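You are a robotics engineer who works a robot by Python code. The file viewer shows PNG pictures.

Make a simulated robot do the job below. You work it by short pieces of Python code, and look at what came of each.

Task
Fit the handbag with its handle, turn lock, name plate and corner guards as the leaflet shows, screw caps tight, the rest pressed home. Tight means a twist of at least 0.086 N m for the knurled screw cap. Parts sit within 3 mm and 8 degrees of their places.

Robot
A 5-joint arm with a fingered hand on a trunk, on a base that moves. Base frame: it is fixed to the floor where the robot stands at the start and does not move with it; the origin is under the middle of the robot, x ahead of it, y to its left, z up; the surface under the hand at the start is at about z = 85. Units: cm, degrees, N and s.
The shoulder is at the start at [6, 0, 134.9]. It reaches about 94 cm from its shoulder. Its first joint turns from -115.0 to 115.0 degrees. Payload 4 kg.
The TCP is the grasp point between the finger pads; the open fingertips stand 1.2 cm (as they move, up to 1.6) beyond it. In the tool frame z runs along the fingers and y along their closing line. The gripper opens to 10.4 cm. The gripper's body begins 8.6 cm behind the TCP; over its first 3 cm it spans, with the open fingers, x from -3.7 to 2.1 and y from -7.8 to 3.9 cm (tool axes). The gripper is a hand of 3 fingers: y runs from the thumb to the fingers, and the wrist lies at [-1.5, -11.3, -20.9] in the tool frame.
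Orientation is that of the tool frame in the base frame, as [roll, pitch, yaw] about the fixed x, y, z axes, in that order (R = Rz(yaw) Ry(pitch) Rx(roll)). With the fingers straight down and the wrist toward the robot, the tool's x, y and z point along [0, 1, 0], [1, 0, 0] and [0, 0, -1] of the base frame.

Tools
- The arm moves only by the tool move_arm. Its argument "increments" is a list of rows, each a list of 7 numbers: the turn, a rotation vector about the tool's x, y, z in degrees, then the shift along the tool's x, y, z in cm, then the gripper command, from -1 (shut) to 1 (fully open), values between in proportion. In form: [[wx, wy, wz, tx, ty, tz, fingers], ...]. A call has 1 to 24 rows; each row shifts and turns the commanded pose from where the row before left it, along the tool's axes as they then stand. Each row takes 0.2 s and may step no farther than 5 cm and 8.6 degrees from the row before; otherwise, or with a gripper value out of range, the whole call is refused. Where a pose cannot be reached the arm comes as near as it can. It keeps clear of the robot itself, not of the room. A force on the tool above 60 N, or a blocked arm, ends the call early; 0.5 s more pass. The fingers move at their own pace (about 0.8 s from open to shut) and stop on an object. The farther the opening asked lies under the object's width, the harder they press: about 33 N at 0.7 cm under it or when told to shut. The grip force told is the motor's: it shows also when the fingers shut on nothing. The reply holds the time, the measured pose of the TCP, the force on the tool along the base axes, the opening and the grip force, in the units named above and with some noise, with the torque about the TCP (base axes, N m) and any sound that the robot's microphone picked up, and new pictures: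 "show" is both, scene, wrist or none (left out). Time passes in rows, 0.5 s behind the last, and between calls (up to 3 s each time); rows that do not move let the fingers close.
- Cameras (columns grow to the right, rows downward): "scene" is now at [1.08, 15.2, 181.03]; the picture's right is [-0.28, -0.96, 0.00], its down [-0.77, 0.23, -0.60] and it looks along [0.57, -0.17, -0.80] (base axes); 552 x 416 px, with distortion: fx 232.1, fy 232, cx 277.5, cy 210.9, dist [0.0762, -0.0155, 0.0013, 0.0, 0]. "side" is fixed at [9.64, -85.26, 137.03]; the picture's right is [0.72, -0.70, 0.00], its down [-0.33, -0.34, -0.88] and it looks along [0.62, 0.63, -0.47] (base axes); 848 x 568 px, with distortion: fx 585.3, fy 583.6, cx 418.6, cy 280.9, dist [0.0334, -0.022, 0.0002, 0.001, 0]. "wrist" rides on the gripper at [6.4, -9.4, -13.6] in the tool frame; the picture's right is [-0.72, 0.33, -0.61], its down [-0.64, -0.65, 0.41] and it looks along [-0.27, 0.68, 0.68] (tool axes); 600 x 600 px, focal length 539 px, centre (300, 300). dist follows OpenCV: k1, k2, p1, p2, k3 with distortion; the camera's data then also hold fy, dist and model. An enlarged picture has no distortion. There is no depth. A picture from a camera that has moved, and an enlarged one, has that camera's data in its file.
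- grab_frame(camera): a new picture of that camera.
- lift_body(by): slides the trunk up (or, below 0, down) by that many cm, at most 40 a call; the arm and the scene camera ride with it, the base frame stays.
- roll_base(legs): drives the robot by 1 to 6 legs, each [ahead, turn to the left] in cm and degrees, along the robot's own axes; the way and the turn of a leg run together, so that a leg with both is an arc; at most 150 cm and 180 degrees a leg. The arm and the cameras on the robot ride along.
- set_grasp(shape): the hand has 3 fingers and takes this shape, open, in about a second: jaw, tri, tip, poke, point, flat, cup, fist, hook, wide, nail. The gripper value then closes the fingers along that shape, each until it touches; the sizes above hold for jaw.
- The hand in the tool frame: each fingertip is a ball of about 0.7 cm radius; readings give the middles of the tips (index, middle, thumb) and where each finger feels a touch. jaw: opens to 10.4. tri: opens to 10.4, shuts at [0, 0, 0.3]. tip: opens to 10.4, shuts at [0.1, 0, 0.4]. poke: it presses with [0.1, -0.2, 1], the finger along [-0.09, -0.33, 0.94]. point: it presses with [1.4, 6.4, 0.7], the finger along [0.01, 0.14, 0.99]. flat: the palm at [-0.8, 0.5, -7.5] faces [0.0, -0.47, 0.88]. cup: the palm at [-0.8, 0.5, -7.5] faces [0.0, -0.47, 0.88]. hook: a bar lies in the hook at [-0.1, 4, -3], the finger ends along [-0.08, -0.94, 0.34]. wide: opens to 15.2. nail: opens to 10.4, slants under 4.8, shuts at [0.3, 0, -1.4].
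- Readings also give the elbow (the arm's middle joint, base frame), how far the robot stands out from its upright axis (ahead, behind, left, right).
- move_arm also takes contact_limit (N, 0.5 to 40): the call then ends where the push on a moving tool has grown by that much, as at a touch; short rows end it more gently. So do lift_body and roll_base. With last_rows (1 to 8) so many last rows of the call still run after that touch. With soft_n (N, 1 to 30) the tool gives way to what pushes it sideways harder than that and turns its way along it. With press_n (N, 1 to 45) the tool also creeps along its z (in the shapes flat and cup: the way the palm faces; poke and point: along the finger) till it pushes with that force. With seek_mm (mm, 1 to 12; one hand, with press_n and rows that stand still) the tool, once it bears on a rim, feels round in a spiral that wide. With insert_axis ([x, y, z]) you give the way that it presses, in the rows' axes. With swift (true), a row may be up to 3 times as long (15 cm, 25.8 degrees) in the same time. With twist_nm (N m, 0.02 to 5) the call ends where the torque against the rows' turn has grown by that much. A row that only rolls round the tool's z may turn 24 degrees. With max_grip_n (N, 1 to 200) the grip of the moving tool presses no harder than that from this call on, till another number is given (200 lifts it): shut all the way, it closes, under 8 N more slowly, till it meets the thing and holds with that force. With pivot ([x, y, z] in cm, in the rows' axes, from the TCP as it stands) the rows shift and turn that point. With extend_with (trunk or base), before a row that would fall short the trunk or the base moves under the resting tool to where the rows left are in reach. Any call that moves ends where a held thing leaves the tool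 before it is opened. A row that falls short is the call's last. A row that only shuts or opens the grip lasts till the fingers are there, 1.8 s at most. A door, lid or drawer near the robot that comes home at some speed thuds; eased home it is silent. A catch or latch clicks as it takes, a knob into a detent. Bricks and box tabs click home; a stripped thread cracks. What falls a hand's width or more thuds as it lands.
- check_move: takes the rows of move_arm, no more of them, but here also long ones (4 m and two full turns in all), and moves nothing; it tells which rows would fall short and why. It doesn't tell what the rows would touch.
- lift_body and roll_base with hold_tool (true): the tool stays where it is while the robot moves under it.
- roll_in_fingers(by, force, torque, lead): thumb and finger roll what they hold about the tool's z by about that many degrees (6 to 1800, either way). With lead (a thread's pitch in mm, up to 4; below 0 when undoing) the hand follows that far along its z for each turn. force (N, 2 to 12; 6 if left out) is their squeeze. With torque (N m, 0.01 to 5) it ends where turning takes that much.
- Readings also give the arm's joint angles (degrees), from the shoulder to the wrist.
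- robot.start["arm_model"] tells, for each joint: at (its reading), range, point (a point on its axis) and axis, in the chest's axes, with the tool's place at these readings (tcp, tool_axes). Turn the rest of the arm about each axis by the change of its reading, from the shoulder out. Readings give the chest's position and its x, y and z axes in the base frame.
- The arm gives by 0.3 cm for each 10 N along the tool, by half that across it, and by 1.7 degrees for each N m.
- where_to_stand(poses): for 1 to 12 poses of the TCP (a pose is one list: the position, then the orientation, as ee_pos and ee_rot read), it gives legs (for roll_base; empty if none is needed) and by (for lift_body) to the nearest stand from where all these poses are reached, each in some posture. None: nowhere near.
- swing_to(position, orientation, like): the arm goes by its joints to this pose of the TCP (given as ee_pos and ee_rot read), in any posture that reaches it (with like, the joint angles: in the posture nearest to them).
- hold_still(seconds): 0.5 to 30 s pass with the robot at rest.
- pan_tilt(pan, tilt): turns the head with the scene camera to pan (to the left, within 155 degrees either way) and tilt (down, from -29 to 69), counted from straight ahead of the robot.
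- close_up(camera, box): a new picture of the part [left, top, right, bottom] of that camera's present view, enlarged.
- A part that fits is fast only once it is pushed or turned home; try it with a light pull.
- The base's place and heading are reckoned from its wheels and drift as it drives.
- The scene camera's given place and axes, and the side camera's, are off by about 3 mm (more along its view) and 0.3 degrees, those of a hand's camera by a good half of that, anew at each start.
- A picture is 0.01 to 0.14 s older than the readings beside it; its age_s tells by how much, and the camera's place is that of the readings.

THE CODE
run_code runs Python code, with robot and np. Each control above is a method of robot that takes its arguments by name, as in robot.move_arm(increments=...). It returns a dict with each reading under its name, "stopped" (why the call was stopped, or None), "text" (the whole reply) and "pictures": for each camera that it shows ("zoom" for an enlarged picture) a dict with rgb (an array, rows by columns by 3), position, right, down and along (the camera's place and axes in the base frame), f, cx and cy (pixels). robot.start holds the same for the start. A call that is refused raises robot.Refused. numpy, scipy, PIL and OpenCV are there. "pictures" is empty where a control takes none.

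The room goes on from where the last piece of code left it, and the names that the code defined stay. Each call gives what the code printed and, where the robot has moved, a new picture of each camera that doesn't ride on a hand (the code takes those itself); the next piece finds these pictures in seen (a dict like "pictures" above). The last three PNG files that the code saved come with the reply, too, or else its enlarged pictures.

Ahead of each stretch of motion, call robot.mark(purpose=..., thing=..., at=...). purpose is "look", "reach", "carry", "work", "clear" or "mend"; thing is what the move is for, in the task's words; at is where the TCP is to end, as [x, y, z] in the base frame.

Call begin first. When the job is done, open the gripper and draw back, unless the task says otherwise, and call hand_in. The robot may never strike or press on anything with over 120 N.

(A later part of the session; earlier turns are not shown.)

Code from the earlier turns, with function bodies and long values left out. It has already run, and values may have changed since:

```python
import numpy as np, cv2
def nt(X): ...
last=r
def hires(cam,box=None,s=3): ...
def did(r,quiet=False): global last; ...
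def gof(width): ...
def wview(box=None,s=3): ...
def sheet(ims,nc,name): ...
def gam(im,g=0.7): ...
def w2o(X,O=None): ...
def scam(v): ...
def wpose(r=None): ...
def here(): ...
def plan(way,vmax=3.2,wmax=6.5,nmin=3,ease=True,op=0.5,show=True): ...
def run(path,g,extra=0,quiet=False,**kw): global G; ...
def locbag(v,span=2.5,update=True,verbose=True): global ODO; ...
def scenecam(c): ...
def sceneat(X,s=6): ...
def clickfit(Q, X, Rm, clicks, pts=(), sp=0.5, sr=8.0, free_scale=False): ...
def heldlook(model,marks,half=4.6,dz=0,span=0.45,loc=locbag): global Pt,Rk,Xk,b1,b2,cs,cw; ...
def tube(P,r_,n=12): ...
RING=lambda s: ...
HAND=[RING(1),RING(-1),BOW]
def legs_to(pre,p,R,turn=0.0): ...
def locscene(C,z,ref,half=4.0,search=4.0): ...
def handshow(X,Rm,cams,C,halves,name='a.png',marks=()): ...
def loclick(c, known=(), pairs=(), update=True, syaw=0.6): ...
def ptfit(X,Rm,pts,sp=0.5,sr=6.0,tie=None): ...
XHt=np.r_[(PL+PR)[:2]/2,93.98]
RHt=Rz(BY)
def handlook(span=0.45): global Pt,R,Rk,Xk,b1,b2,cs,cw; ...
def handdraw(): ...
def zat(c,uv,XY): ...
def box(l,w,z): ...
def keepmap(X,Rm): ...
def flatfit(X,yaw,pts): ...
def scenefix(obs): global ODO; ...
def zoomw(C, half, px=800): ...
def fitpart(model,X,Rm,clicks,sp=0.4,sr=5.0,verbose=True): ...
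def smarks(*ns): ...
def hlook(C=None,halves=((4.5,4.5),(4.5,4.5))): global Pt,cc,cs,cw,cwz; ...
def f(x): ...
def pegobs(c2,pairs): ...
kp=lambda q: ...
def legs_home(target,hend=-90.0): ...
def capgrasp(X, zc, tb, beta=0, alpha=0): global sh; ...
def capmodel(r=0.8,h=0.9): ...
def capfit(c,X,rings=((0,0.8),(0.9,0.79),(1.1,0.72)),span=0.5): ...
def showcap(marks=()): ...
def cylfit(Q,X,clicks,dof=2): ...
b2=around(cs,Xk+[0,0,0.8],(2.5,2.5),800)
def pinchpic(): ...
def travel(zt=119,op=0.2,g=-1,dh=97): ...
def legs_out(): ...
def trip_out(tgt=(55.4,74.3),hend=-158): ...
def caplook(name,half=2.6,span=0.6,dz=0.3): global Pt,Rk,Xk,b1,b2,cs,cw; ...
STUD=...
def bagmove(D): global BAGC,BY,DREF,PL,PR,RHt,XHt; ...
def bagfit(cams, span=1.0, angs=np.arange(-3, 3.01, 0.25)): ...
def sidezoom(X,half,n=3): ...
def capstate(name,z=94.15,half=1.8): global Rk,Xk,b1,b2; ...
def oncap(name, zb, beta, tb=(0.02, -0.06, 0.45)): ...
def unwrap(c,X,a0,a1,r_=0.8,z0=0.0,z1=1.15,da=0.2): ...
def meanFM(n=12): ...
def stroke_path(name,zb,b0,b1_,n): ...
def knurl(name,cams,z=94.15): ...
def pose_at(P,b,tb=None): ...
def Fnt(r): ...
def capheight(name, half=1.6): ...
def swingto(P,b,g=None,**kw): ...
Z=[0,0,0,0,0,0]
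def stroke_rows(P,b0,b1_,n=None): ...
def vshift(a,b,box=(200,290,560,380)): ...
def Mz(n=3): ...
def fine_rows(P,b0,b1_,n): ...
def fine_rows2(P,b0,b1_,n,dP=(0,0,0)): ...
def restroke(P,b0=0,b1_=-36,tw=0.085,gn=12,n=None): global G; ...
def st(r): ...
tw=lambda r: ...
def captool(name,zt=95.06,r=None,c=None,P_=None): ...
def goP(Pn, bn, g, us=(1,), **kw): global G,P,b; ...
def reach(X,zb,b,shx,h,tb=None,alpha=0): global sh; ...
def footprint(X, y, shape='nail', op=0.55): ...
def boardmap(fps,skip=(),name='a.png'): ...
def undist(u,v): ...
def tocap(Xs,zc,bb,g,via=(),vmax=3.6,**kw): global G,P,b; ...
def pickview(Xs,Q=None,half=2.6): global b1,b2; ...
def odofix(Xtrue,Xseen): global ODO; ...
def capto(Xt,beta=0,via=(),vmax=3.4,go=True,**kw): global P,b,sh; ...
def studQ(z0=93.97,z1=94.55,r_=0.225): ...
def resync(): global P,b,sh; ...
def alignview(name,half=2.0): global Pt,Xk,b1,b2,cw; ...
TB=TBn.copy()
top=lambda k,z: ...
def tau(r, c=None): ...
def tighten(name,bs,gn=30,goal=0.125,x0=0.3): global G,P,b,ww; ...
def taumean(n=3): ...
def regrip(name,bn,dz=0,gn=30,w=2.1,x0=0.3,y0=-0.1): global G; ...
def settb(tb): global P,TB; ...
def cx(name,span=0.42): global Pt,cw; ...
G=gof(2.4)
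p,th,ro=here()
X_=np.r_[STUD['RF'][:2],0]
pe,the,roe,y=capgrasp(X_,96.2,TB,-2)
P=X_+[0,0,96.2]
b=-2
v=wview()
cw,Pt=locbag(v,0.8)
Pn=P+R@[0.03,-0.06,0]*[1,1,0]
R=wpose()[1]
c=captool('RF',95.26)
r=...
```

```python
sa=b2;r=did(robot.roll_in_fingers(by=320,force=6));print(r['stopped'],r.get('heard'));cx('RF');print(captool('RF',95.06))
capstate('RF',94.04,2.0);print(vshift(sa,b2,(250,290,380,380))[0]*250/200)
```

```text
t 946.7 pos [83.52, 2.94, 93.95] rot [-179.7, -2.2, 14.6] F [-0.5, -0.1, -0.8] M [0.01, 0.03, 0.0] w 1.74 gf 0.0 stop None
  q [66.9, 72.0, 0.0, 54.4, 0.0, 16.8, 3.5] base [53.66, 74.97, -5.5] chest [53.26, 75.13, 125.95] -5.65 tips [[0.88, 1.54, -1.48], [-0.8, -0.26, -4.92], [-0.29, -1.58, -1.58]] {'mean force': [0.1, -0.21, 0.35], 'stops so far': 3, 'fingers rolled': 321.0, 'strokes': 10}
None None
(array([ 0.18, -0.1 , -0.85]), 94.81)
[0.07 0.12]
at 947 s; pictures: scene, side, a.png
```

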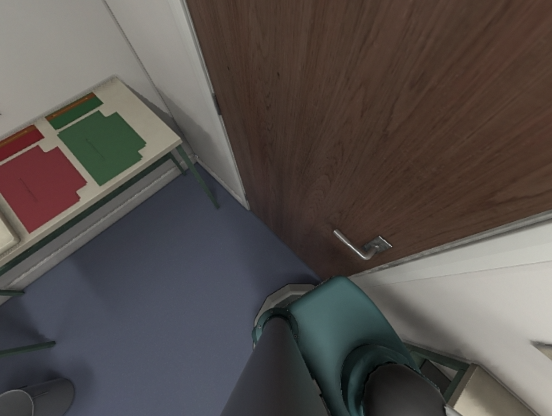

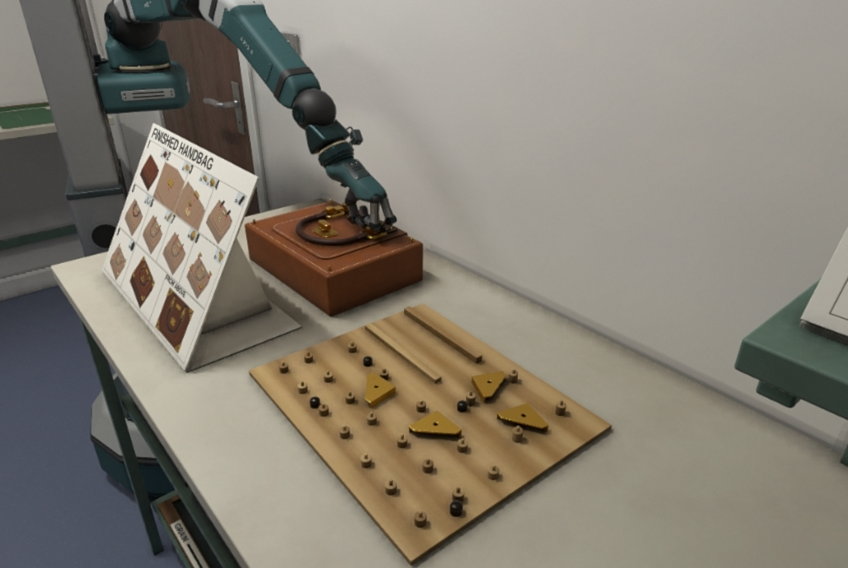

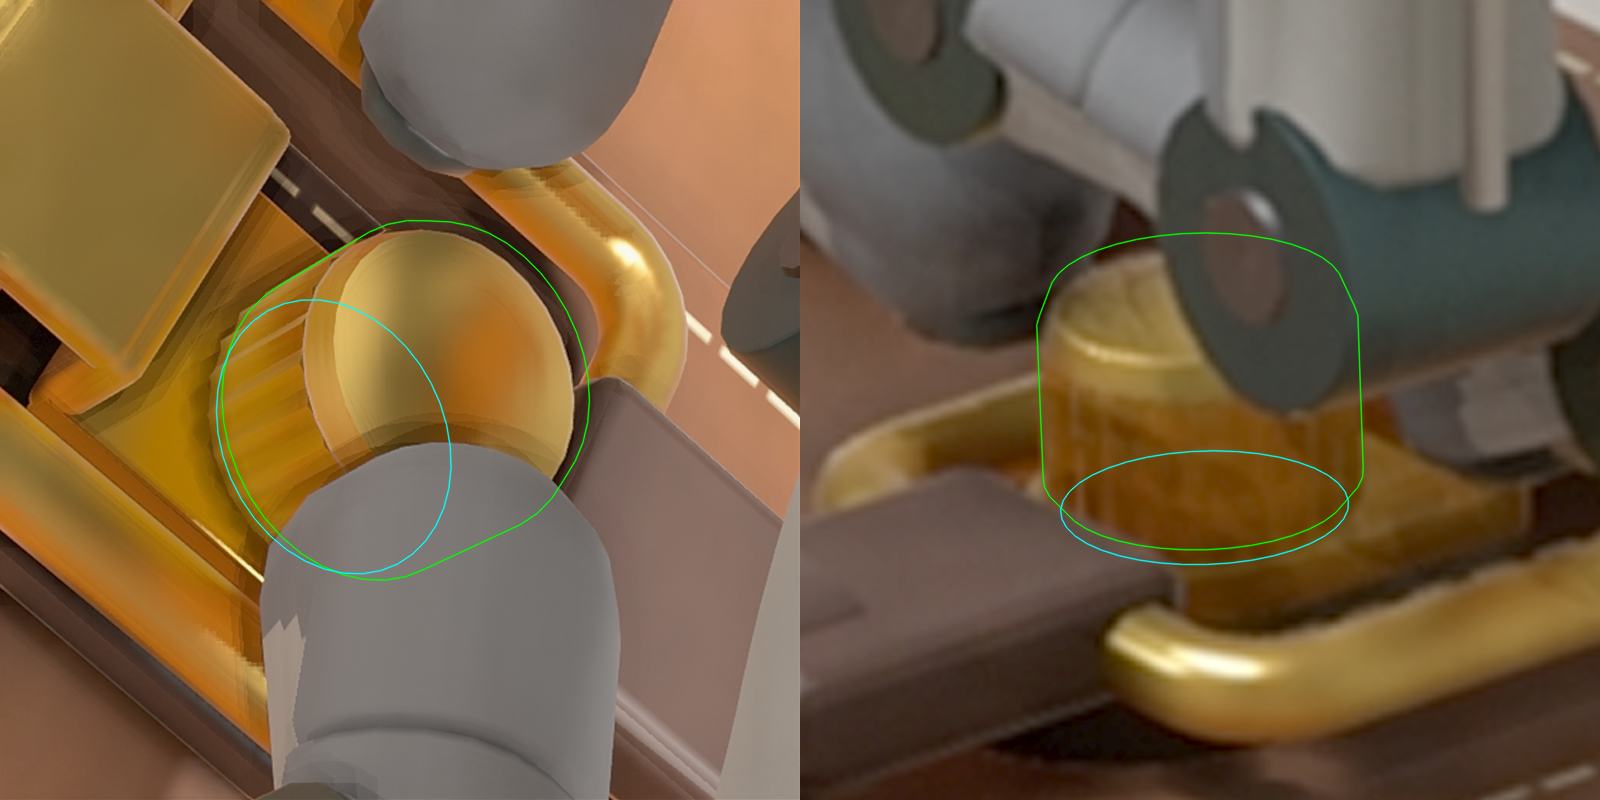

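```python
import inspect
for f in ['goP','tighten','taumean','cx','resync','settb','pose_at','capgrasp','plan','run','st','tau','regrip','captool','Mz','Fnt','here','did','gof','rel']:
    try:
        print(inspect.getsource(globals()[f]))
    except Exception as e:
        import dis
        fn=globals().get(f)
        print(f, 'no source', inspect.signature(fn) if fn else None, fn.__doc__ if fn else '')
print(P,b,G,TB)
```

```text
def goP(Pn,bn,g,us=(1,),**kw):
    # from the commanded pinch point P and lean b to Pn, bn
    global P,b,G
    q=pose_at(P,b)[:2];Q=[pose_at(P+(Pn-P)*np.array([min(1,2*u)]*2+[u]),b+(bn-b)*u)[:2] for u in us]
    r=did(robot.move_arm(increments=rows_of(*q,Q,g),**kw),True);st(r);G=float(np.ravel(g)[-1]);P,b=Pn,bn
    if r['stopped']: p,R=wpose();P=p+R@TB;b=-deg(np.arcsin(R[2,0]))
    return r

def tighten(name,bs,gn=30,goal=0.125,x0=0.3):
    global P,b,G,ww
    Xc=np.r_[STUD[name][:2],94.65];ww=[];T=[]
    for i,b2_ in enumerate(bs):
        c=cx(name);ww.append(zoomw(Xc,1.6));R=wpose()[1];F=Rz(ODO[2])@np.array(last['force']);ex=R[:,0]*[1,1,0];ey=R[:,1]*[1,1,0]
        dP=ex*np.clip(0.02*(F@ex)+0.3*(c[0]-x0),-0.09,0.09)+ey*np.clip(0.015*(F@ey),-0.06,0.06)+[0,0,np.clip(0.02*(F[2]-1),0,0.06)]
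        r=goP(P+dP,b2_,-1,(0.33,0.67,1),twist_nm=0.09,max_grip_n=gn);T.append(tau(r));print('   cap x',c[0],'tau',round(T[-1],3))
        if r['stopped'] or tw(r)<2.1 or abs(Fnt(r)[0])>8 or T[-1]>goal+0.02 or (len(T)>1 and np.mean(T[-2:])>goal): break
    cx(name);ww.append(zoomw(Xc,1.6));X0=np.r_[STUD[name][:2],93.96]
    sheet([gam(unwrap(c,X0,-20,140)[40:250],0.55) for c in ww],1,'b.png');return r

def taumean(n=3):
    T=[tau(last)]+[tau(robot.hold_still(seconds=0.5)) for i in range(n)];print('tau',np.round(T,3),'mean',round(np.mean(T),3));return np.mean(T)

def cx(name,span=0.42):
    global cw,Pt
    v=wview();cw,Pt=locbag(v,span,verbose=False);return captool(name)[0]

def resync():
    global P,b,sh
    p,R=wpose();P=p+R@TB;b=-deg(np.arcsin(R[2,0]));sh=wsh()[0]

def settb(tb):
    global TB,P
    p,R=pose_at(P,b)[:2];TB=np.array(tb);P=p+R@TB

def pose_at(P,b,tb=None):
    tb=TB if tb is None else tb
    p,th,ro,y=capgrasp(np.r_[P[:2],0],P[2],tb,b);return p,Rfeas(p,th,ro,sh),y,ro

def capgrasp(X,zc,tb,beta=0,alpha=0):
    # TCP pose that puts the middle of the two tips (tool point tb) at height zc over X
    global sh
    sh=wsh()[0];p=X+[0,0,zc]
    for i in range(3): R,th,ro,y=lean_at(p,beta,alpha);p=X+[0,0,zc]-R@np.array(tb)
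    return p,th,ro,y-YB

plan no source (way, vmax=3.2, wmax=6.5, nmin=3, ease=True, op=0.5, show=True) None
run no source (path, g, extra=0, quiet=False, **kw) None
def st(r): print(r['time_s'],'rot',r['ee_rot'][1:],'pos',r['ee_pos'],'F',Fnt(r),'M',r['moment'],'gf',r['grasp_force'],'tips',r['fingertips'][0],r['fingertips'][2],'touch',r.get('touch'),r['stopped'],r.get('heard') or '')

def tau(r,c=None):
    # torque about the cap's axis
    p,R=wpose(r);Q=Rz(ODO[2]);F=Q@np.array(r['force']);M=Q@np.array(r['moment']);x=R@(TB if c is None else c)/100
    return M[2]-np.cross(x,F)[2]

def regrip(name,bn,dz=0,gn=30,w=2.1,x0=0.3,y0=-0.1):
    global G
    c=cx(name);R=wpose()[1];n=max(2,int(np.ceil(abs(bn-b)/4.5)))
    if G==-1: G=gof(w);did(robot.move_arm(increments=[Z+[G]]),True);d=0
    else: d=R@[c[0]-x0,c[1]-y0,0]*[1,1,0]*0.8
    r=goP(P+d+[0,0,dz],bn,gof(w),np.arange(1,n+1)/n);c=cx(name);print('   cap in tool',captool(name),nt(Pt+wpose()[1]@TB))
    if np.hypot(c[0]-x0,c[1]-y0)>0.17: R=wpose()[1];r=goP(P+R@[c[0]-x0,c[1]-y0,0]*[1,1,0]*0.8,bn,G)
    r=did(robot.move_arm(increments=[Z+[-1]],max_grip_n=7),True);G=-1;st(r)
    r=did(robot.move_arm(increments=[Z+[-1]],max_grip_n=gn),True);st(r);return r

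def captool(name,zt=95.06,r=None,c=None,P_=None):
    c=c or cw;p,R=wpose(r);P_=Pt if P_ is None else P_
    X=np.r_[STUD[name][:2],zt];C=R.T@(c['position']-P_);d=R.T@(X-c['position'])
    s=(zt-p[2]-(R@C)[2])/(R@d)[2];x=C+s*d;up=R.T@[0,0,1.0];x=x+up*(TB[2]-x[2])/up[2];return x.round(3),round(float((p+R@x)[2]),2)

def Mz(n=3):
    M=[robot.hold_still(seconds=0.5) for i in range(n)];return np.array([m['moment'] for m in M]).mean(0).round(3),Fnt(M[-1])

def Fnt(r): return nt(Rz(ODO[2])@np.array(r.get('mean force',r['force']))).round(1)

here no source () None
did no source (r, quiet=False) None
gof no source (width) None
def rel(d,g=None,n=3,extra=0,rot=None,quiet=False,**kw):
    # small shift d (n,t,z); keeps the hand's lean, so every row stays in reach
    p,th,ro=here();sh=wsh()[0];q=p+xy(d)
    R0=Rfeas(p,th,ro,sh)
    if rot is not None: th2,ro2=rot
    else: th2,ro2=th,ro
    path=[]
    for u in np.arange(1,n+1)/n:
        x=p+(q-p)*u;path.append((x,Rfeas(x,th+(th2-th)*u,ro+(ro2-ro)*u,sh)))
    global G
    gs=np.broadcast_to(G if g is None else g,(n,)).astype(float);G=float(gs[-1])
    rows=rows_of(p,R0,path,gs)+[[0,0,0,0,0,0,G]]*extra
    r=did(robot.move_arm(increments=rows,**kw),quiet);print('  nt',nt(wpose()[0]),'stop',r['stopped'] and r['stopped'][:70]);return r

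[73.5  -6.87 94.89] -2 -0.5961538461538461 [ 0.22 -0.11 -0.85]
at 947 s; pictures: none, as the robot has not moved
```

```python
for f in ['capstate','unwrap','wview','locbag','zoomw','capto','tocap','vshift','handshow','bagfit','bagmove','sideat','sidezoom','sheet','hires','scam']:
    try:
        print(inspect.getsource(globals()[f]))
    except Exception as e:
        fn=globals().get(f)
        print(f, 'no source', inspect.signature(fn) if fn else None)
print(cx('RF'),captool('RF'))
sheet([zoomw(np.r_[STUD['RF'][:2],94.65],1.6)],1,'a.png')
st(last)
```

```text
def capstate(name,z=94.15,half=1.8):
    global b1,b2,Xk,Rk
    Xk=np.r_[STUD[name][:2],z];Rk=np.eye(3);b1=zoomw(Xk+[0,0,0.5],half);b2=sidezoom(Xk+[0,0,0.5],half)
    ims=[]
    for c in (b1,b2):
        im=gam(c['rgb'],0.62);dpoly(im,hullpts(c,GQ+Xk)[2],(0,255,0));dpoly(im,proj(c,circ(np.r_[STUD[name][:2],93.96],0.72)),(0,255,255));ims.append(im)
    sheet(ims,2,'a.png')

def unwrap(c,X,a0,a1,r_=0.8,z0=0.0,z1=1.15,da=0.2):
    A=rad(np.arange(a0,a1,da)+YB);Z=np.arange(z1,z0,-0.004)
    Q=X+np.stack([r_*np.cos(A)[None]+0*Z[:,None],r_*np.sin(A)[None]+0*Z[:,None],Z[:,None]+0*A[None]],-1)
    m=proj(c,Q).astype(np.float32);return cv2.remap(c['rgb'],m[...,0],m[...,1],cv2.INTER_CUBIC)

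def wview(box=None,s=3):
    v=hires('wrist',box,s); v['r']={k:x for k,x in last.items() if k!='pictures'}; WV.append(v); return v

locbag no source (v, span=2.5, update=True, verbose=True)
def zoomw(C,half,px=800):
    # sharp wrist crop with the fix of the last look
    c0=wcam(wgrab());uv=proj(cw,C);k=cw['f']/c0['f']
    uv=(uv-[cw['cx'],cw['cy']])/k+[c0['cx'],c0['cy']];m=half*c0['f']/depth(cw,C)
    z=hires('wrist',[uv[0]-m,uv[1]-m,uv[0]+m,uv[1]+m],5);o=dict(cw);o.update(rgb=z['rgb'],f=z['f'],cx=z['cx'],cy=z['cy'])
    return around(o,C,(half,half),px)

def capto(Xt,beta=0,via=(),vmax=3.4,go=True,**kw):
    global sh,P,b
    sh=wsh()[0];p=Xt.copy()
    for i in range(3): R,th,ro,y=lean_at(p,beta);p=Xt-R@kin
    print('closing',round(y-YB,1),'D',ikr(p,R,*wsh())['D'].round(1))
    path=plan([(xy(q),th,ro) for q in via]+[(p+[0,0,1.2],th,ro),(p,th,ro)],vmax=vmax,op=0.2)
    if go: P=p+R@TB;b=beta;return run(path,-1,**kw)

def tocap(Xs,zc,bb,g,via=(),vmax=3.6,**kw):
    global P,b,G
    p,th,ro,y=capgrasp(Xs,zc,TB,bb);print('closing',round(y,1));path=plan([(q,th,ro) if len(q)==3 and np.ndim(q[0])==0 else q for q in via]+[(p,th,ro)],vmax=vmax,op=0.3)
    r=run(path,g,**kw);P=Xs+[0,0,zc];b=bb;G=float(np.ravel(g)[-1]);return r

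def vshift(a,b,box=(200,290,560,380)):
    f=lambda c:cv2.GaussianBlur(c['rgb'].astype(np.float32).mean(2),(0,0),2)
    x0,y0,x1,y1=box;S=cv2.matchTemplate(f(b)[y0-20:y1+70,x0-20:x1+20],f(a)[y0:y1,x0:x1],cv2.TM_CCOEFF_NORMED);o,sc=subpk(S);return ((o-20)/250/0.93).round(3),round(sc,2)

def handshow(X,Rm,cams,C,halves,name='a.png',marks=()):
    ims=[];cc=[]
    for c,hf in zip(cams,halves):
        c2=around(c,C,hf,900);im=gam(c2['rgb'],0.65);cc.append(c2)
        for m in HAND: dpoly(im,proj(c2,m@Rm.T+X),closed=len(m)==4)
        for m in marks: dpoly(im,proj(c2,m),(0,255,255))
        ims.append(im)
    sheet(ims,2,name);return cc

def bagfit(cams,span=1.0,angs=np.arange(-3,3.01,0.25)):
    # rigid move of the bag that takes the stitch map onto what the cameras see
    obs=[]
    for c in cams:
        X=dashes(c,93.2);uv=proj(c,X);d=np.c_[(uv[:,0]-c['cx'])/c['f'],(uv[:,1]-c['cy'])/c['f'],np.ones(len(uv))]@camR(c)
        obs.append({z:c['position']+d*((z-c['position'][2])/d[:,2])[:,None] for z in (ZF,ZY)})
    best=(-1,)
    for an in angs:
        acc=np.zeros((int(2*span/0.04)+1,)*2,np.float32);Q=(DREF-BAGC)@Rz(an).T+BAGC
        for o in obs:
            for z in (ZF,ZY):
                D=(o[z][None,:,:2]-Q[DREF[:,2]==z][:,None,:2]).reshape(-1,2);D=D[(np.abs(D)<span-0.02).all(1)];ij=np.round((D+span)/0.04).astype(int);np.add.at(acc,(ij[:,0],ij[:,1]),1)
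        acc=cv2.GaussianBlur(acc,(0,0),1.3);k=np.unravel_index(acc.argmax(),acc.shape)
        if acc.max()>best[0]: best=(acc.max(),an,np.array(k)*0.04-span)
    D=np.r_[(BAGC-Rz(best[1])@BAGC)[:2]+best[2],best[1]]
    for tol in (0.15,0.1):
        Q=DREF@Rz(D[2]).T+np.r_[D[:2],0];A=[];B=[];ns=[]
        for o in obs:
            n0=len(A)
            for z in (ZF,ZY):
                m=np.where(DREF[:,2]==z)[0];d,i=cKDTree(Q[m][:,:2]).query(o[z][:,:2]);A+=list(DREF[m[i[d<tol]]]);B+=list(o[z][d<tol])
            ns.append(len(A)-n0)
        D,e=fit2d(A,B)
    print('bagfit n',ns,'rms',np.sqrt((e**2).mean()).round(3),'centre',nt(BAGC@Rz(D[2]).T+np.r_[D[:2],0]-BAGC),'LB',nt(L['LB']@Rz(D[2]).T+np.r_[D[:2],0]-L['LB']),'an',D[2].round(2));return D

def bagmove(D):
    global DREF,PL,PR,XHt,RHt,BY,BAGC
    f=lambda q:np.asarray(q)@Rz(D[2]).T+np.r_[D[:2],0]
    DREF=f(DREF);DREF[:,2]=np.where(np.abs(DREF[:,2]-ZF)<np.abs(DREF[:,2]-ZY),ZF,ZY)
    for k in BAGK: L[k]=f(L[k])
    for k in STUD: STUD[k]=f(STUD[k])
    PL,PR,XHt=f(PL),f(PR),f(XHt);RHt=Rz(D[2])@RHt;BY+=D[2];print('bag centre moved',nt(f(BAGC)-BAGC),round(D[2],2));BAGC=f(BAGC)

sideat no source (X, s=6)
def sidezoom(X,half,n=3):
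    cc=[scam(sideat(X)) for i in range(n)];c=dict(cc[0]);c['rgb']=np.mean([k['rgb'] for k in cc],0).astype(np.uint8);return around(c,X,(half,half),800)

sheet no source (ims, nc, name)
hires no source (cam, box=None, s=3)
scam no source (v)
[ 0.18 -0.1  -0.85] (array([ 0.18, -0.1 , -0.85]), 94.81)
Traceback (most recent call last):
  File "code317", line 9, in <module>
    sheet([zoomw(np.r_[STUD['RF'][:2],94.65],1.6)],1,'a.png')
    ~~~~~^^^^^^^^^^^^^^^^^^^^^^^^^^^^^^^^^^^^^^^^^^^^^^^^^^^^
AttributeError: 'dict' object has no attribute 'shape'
at 947 s; pictures: 4898_zoom.png, 4899_zoom.png, 4901_zoom.png
```

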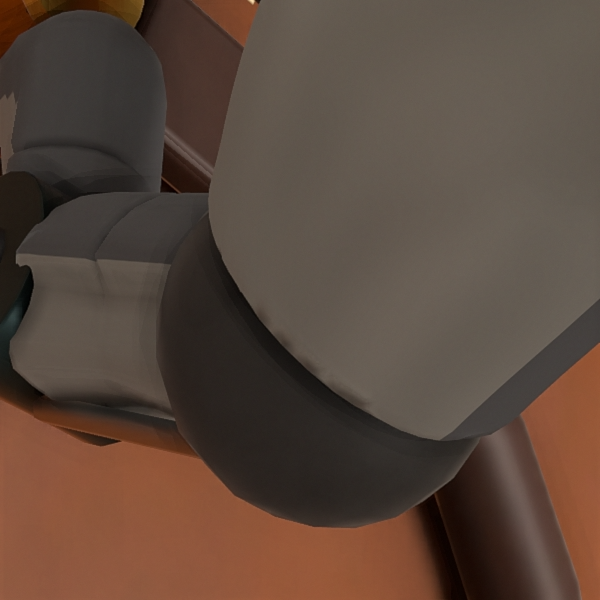

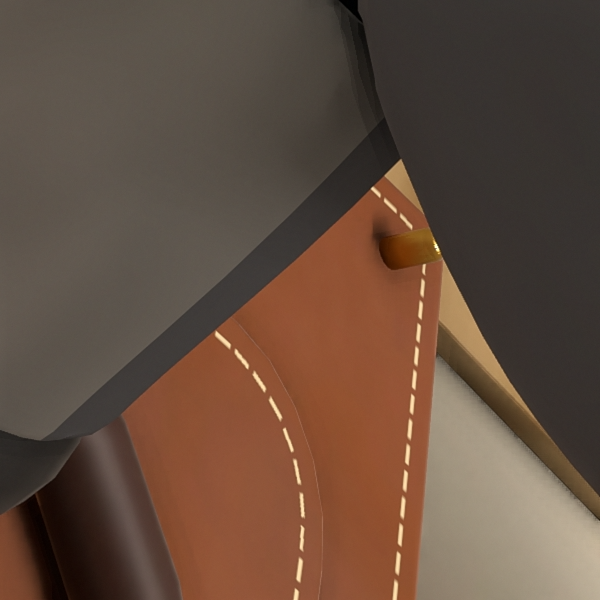

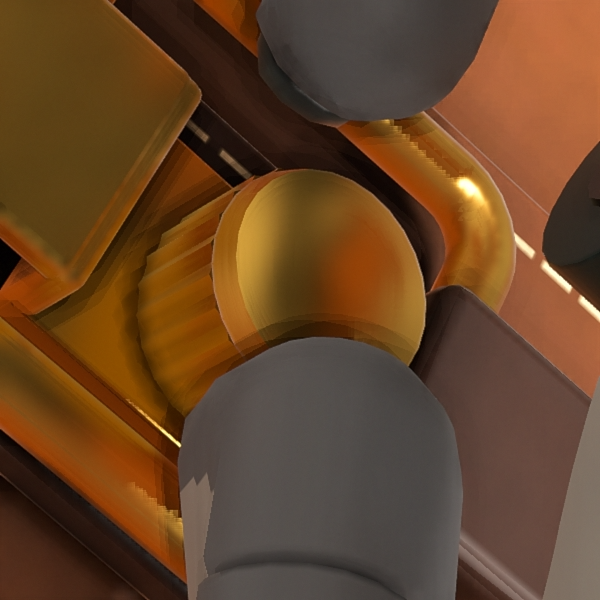

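```python
c=scam(hires('side',[215,150,470,340],5));
from PIL import Image
Image.fromarray(gam(c['rgb'],0.75)).resize((1275,950)).save('a.png')
print([np.round(nt(m@RHt.T+XHt),2).tolist() for m in HAND if len(m)<=6]);print(len(HAND),[m.shape for m in HAND]);print(nt(XHt),{k:nt(v) for k,v in STUD.items()})
st(last)
```

```text
[[[75.57, 13.63, 94.05], [75.6, 10.09, 94.05], [72.12, 10.06, 94.05], [72.09, 13.6, 94.05]], [[75.69, -0.05, 94.05], [75.72, -3.59, 94.05], [72.24, -3.62, 94.05], [72.21, -0.08, 94.05]]]
3 [(4, 3), (4, 3), (27, 3)]
[75.64  5.02 94.05] {'LB': array([77.58, 11.86, 94.71]), 'LF': array([73.57, 11.85, 94.71]), 'RB': array([77.74, -1.73, 94.71]), 'RF': array([73.74, -1.75, 94.71])}
946.7 rot [-2.2, 14.6] pos [83.52, 2.94, 93.95] F [ 0.1 -0.2  0.4] M [0.01, 0.03, 0.0] gf 0.0 tips [0.88, 1.54, -1.48] [-0.29, -1.58, -1.58] touch None None
at 947 s; pictures: a.png
```

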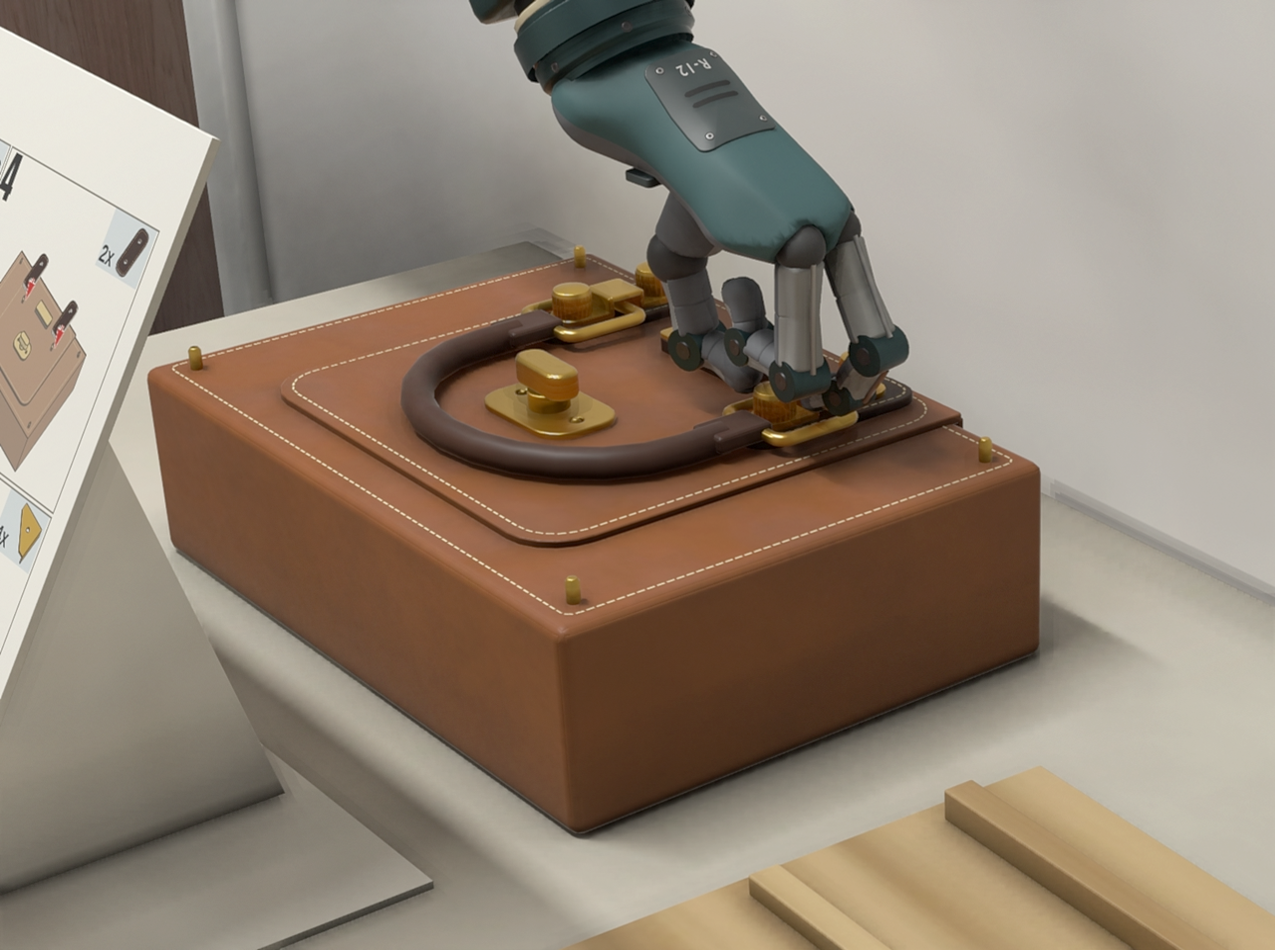

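```python
robot.mark(purpose='work',thing='knurled screw cap (right front): tighten',at=w2o(pose_at(P,8)[0]).tolist())
r=goP(P,8,gof(2.1),(0.33,0.67,1),max_grip_n=7)
print(cx('RF'),captool('RF'))
sheet([gam(zoomw(np.r_[STUD['RF'][:2],94.65],1.8)['rgb'],0.7),gam(sidezoom(np.r_[STUD['RF'][:2],94.65],2.2)['rgb'],0.7)],2,'a.png')
```

```text
947.8 rot [7.9, 28.7] pos [83.35, 2.92, 93.82] F [-0.8 -0.1 -0.4] M [0.03, -0.01, -0.03] gf 0.1 tips [0.29, 1.78, -1.28] [0.19, -1.83, -1.59] touch None None 
[ 0.25 -0.2  -0.85] (array([ 0.25, -0.2 , -0.85]), 94.67)
at 948 s; pictures: scene, side, a.png
```

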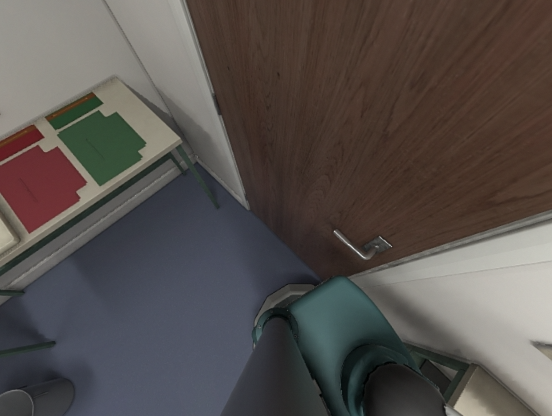

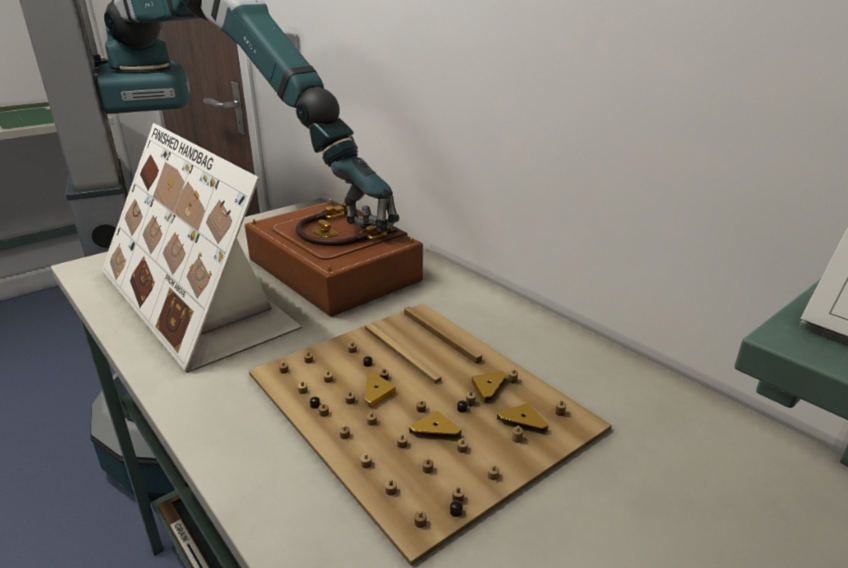

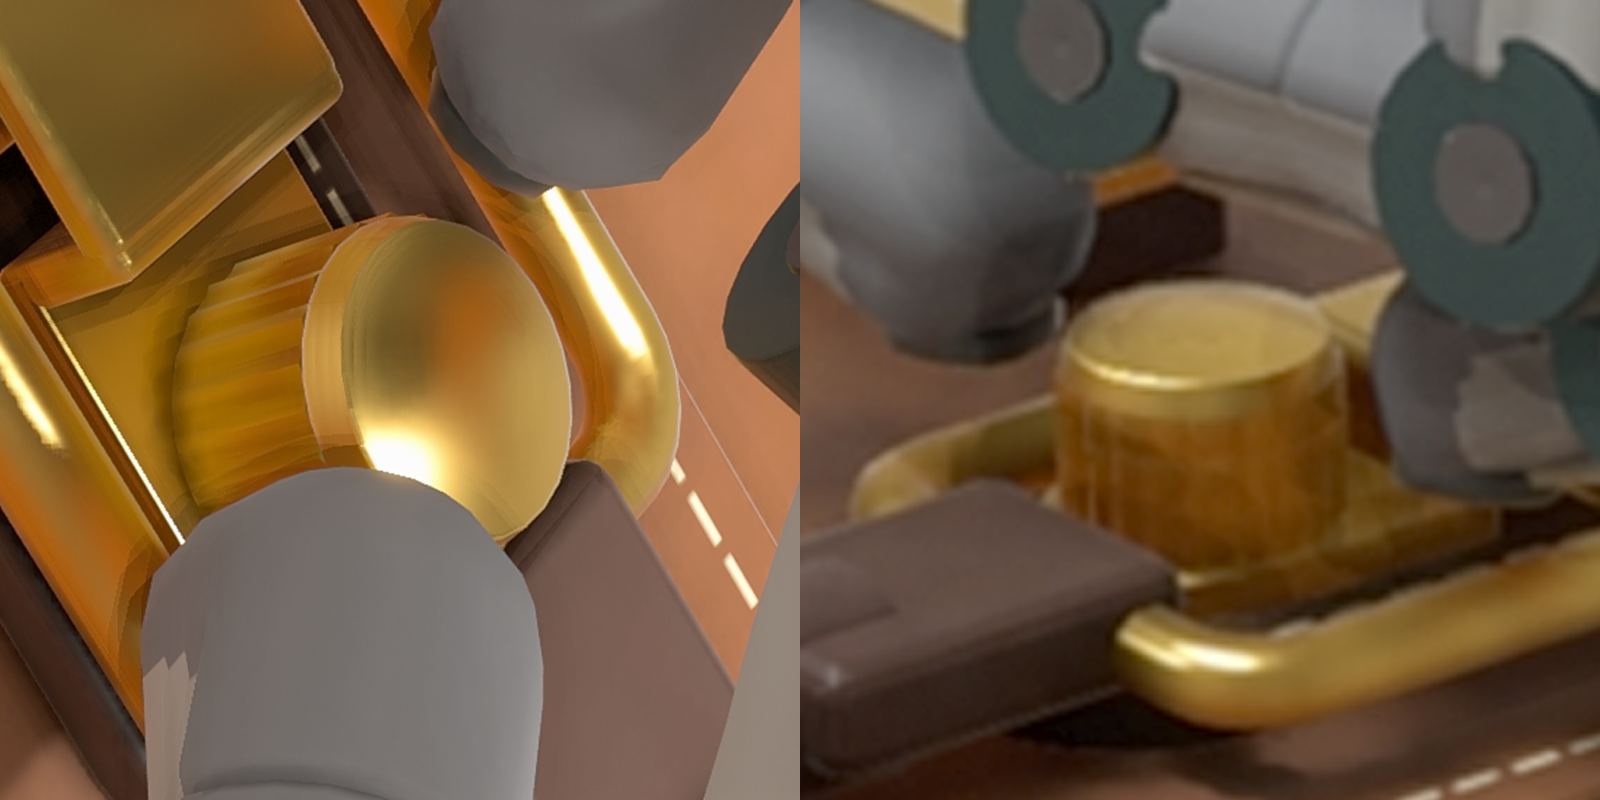

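```python
r=did(robot.move_arm(increments=[Z+[-1]],max_grip_n=7),True);G=-1;st(r)
ok=tw(r)>2.6 and abs(Fnt(r)).max()<6
print('tw',tw(r),ok)
if ok:
    r=did(robot.move_arm(increments=[Z+[-1]],max_grip_n=30),True);st(r);print(tw(r),tau(r))
print(cx('RF'),captool('RF'))
sheet([gam(zoomw(np.r_[STUD['RF'][:2],94.65],1.8)['rgb'],0.7),gam(sidezoom(np.r_[STUD['RF'][:2],94.65],2.2)['rgb'],0.7)],2,'a.png')
```

```text
949.1 rot [7.9, 28.7] pos [83.37, 2.91, 93.81] F [ 0.2 -0.7  0.1] M [0.03, 0.0, 0.0] gf 7.3 tips [0.34, 1.23, -1.34] [0.22, -1.38, -1.61] touch [[0.01, 0.64, -0.89], None, [0.05, -0.78, -1.1]] None 
tw 2.61 True
949.8 rot [7.9, 28.7] pos [83.39, 2.89, 93.87] F [ 0.6 -1.7  0.8] M [0.03, 0.01, 0.0] gf 30.1 tips [0.32, 1.1, -1.3] [0.31, -1.46, -1.49] touch [[-0.14, 0.6, -0.79], None, [-0.05, -0.98, -0.88]] None 
2.56 0.00635346814288016
[ 0.22 -0.21 -0.85] (array([ 0.22, -0.21, -0.85]), 94.76)
at 950 s; pictures: scene, side, a.png
```

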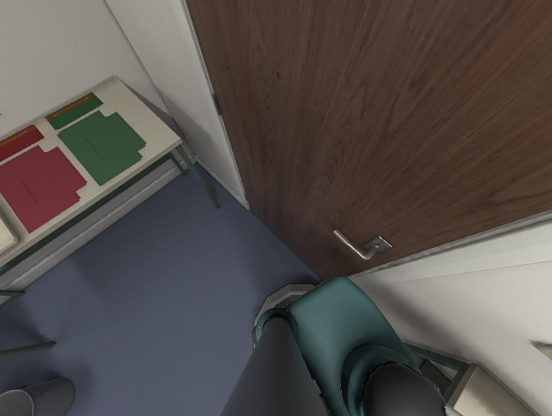

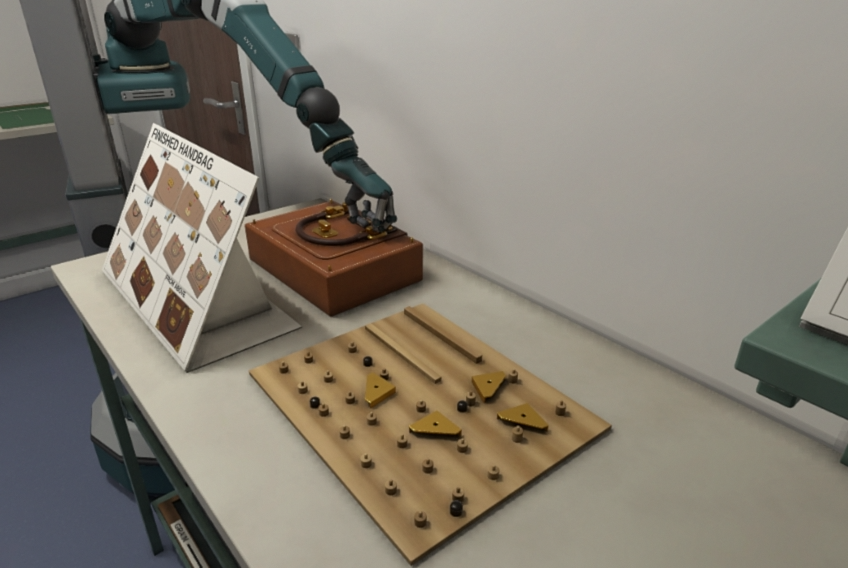

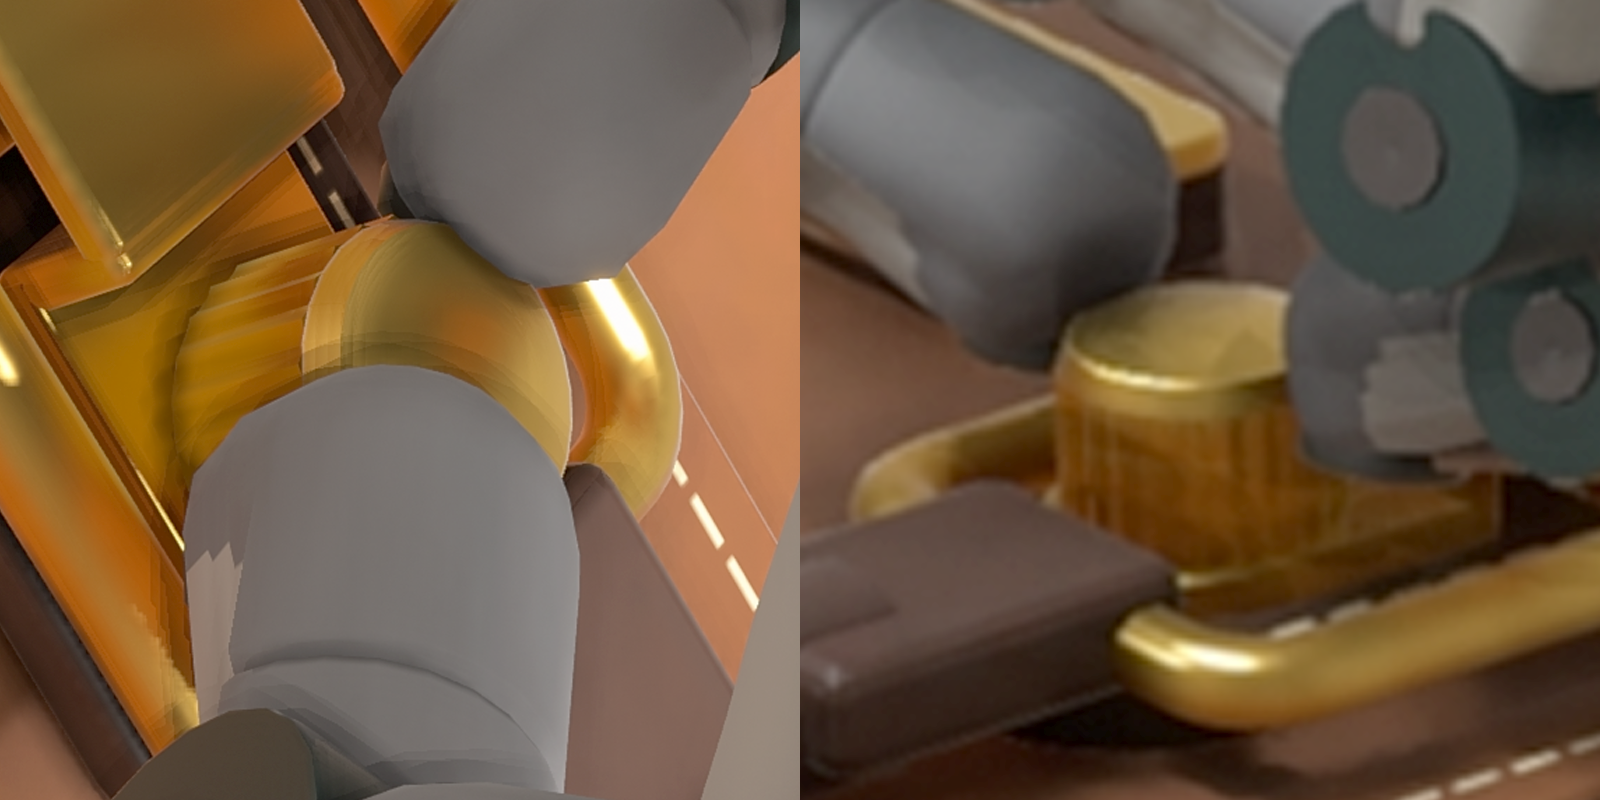

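```python
r=tighten('RF',(2,-3.5,-9,-14,-19),x0=0.22)
taumean(2)
sheet([gam(zoomw(np.r_[STUD['RF'][:2],94.65],1.8)['rgb'],0.7),gam(sidezoom(np.r_[STUD['RF'][:2],94.65],2.2)['rgb'],0.7)],2,'a.png')
```

```text
950.9 rot [1.8, 20.2] pos [83.57, 3.08, 94.01] F [ 2.9 -2.3  2.4] M [0.01, 0.05, -0.01] gf 30.2 tips [0.33, 1.18, -1.26] [0.17, -1.44, -1.46] touch [[-0.11, 0.69, -0.64], None, [-0.02, -0.88, -0.94]] None 
   cap x 0.221 tau -0.001
951.8 rot [-3.5, 12.7] pos [83.62, 3.1, 94.02] F [ 2.5 -3.4  0.7] M [-0.03, 0.07, 0.03] gf 30.1 tips [0.33, 1.18, -1.26] [0.17, -1.44, -1.46] touch [[-0.09, 0.7, -0.66], None, [-0.01, -0.92, -0.92]] None 
   cap x 0.175 tau 0.038
952.7 rot [-9.0, 5.2] pos [83.52, 3.07, 94.04] F [0.5 0.5 2.1] M [-0.03, 0.04, 0.06] gf 29.8 tips [0.3, 1.12, -1.28] [0.17, -1.44, -1.46] touch [[-0.17, 0.51, -0.69], None, [0.13, -0.92, -0.91]] None 
   cap x 0.219 tau 0.06
953.8 rot [-13.9, -1.0] pos [83.56, 3.05, 94.08] F [-1.5 -1.1  3.4] M [0.05, 0.03, 0.05] gf 30.0 tips [0.37, 1.13, -1.22] [0.17, -1.44, -1.46] touch [[-0.1, 0.53, -0.72], None, [0.11, -0.9, -0.81]] None 
   cap x 0.227 tau 0.049
954.8 rot [-18.9, -6.8] pos [83.68, 2.94, 94.09] F [-3.2 -1.5  2.4] M [0.04, 0.02, 0.04] gf 30.0 tips [0.37, 1.13, -1.22] [0.17, -1.44, -1.46] touch [[-0.1, 0.58, -0.73], None, [0.02, -0.93, -0.75]] None 
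   cap x 0.216 tau 0.036
tau [0.04 0.04 0.05] mean 0.042
at 956 s; pictures: scene, side, b.png, a.png
```

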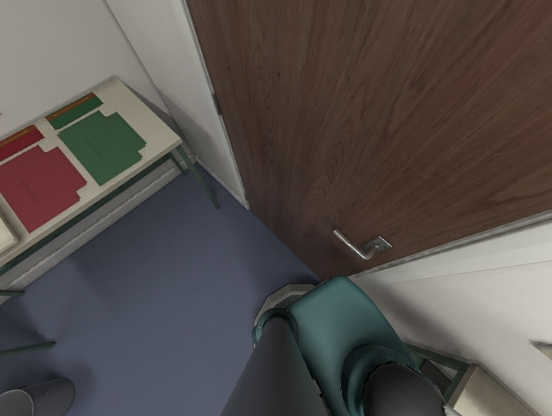

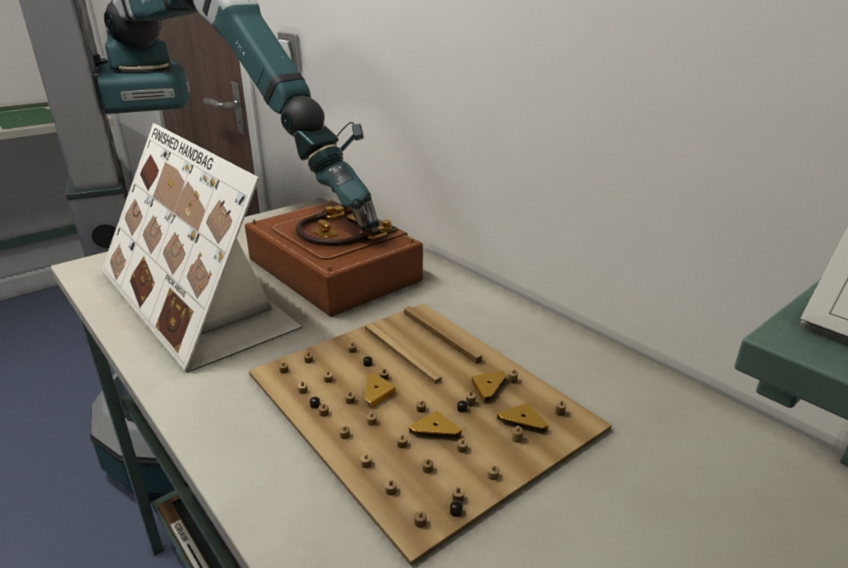

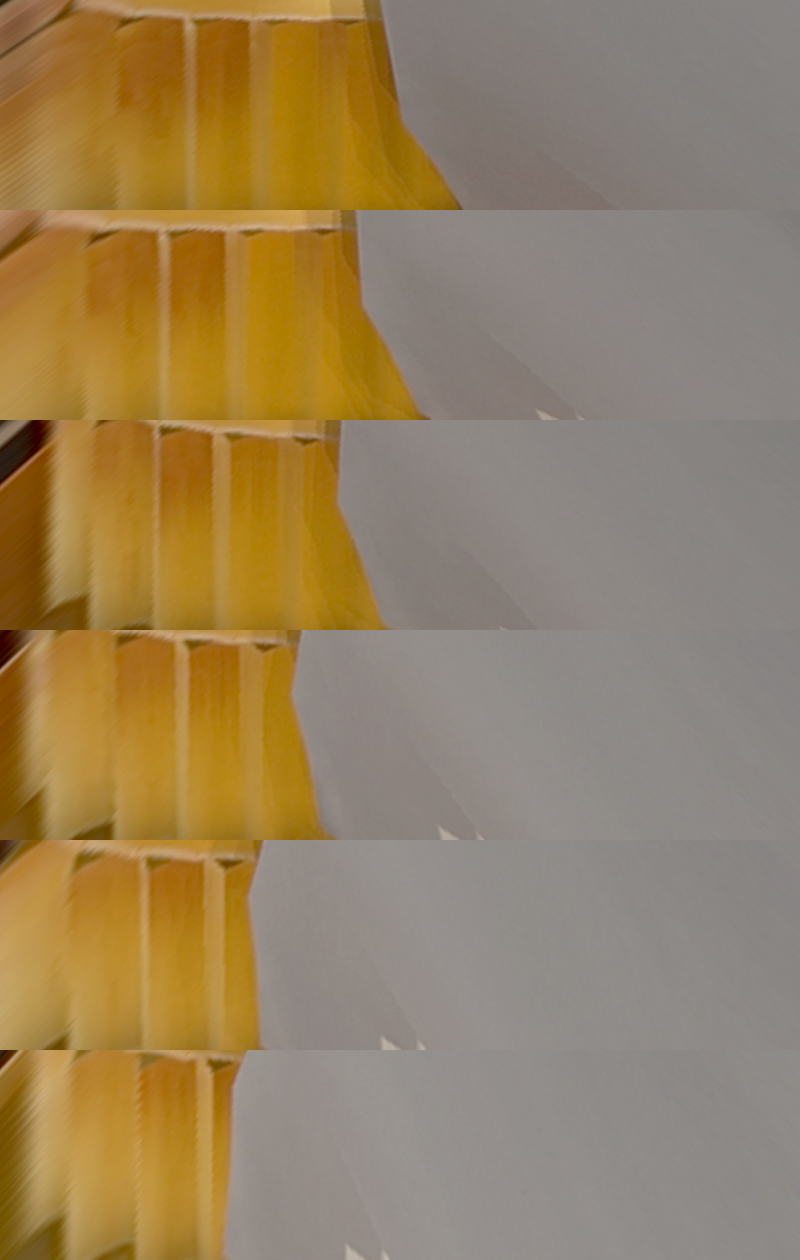

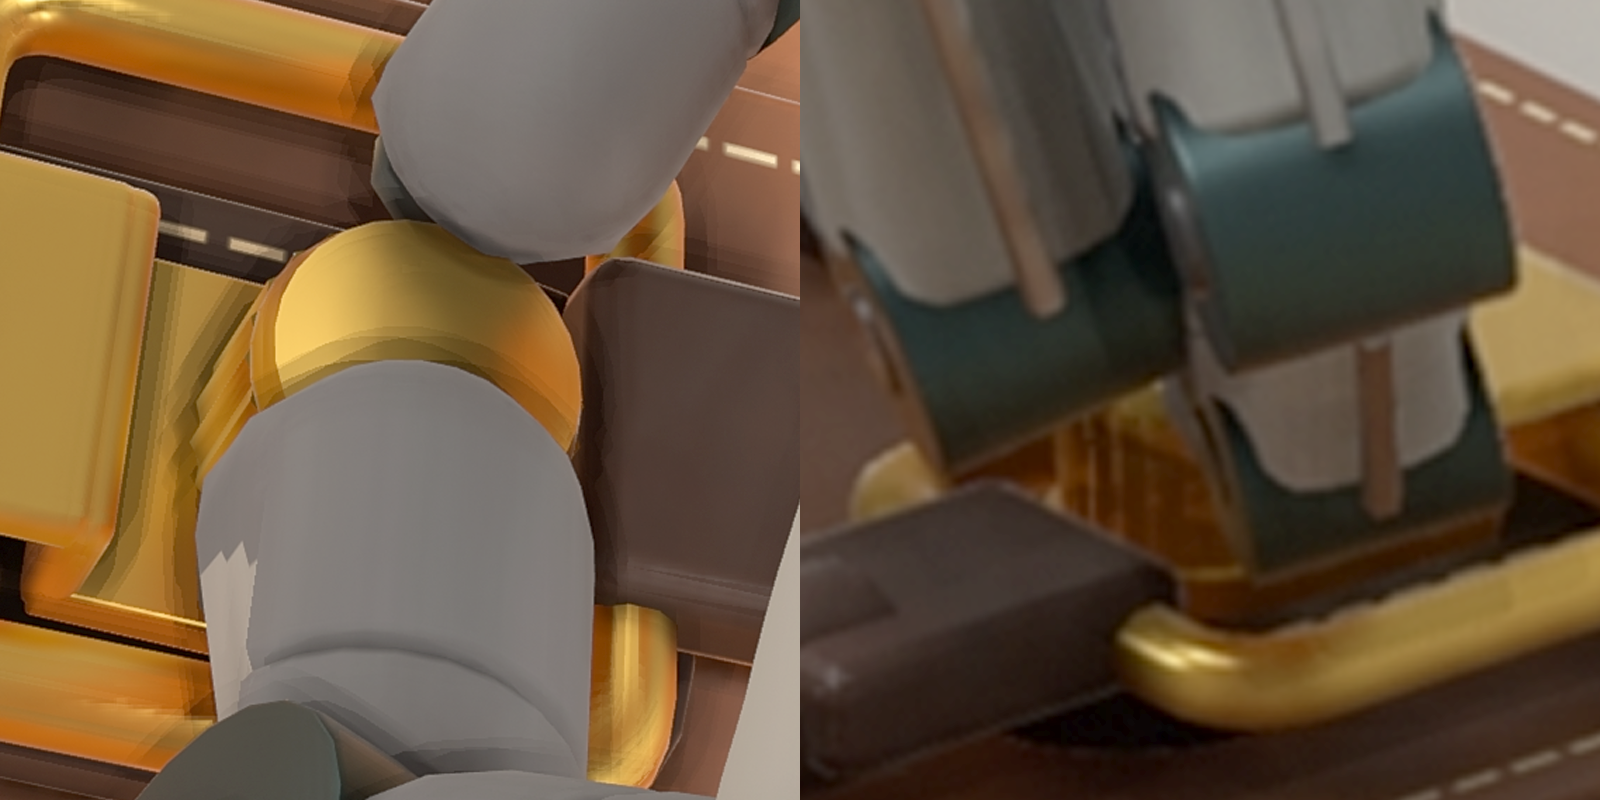

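```python
G=gof(2.2);r=did(robot.move_arm(increments=[Z+[G]],max_grip_n=7),True);st(r)
print(cx('RF'),captool('RF'),nt(P))
r=goP(P+[0,0,-0.03],-2,gof(2.1),(0.25,0.5,0.75,1))
print(cx('RF'),captool('RF'),nt(P))
w1=zoomw(np.r_[STUD['RF'][:2],94.65],1.8);s1=sidezoom(np.r_[STUD['RF'][:2],94.65],2.2)
sheet([gam(w1['rgb'],0.7),gam(s1['rgb'],0.7)],2,'a.png')
```

```text
957.9 rot [-18.9, -6.9] pos [83.69, 2.93, 94.07] F [-0.8 -0.3  0.3] M [-0.01, 0.02, 0.0] gf 0.1 tips [0.21, 1.89, -1.31] [0.2, -1.85, -1.57] touch None None 
[ 0.2  -0.18 -0.85] (array([ 0.2 , -0.18, -0.85]), 94.98) [73.86 -1.73 94.99]
959.2 rot [-2.1, 14.7] pos [83.55, 2.92, 93.89] F [-0.5 -0.  -1.1] M [-0.01, -0.04, 0.01] gf 0.0 tips [0.27, 1.78, -1.27] [0.2, -1.85, -1.57] touch None None 
[ 0.22 -0.27 -0.85] (array([ 0.22, -0.27, -0.85]), 94.78) [73.86 -1.73 94.96]
at 959 s; pictures: scene, side, a.png
```

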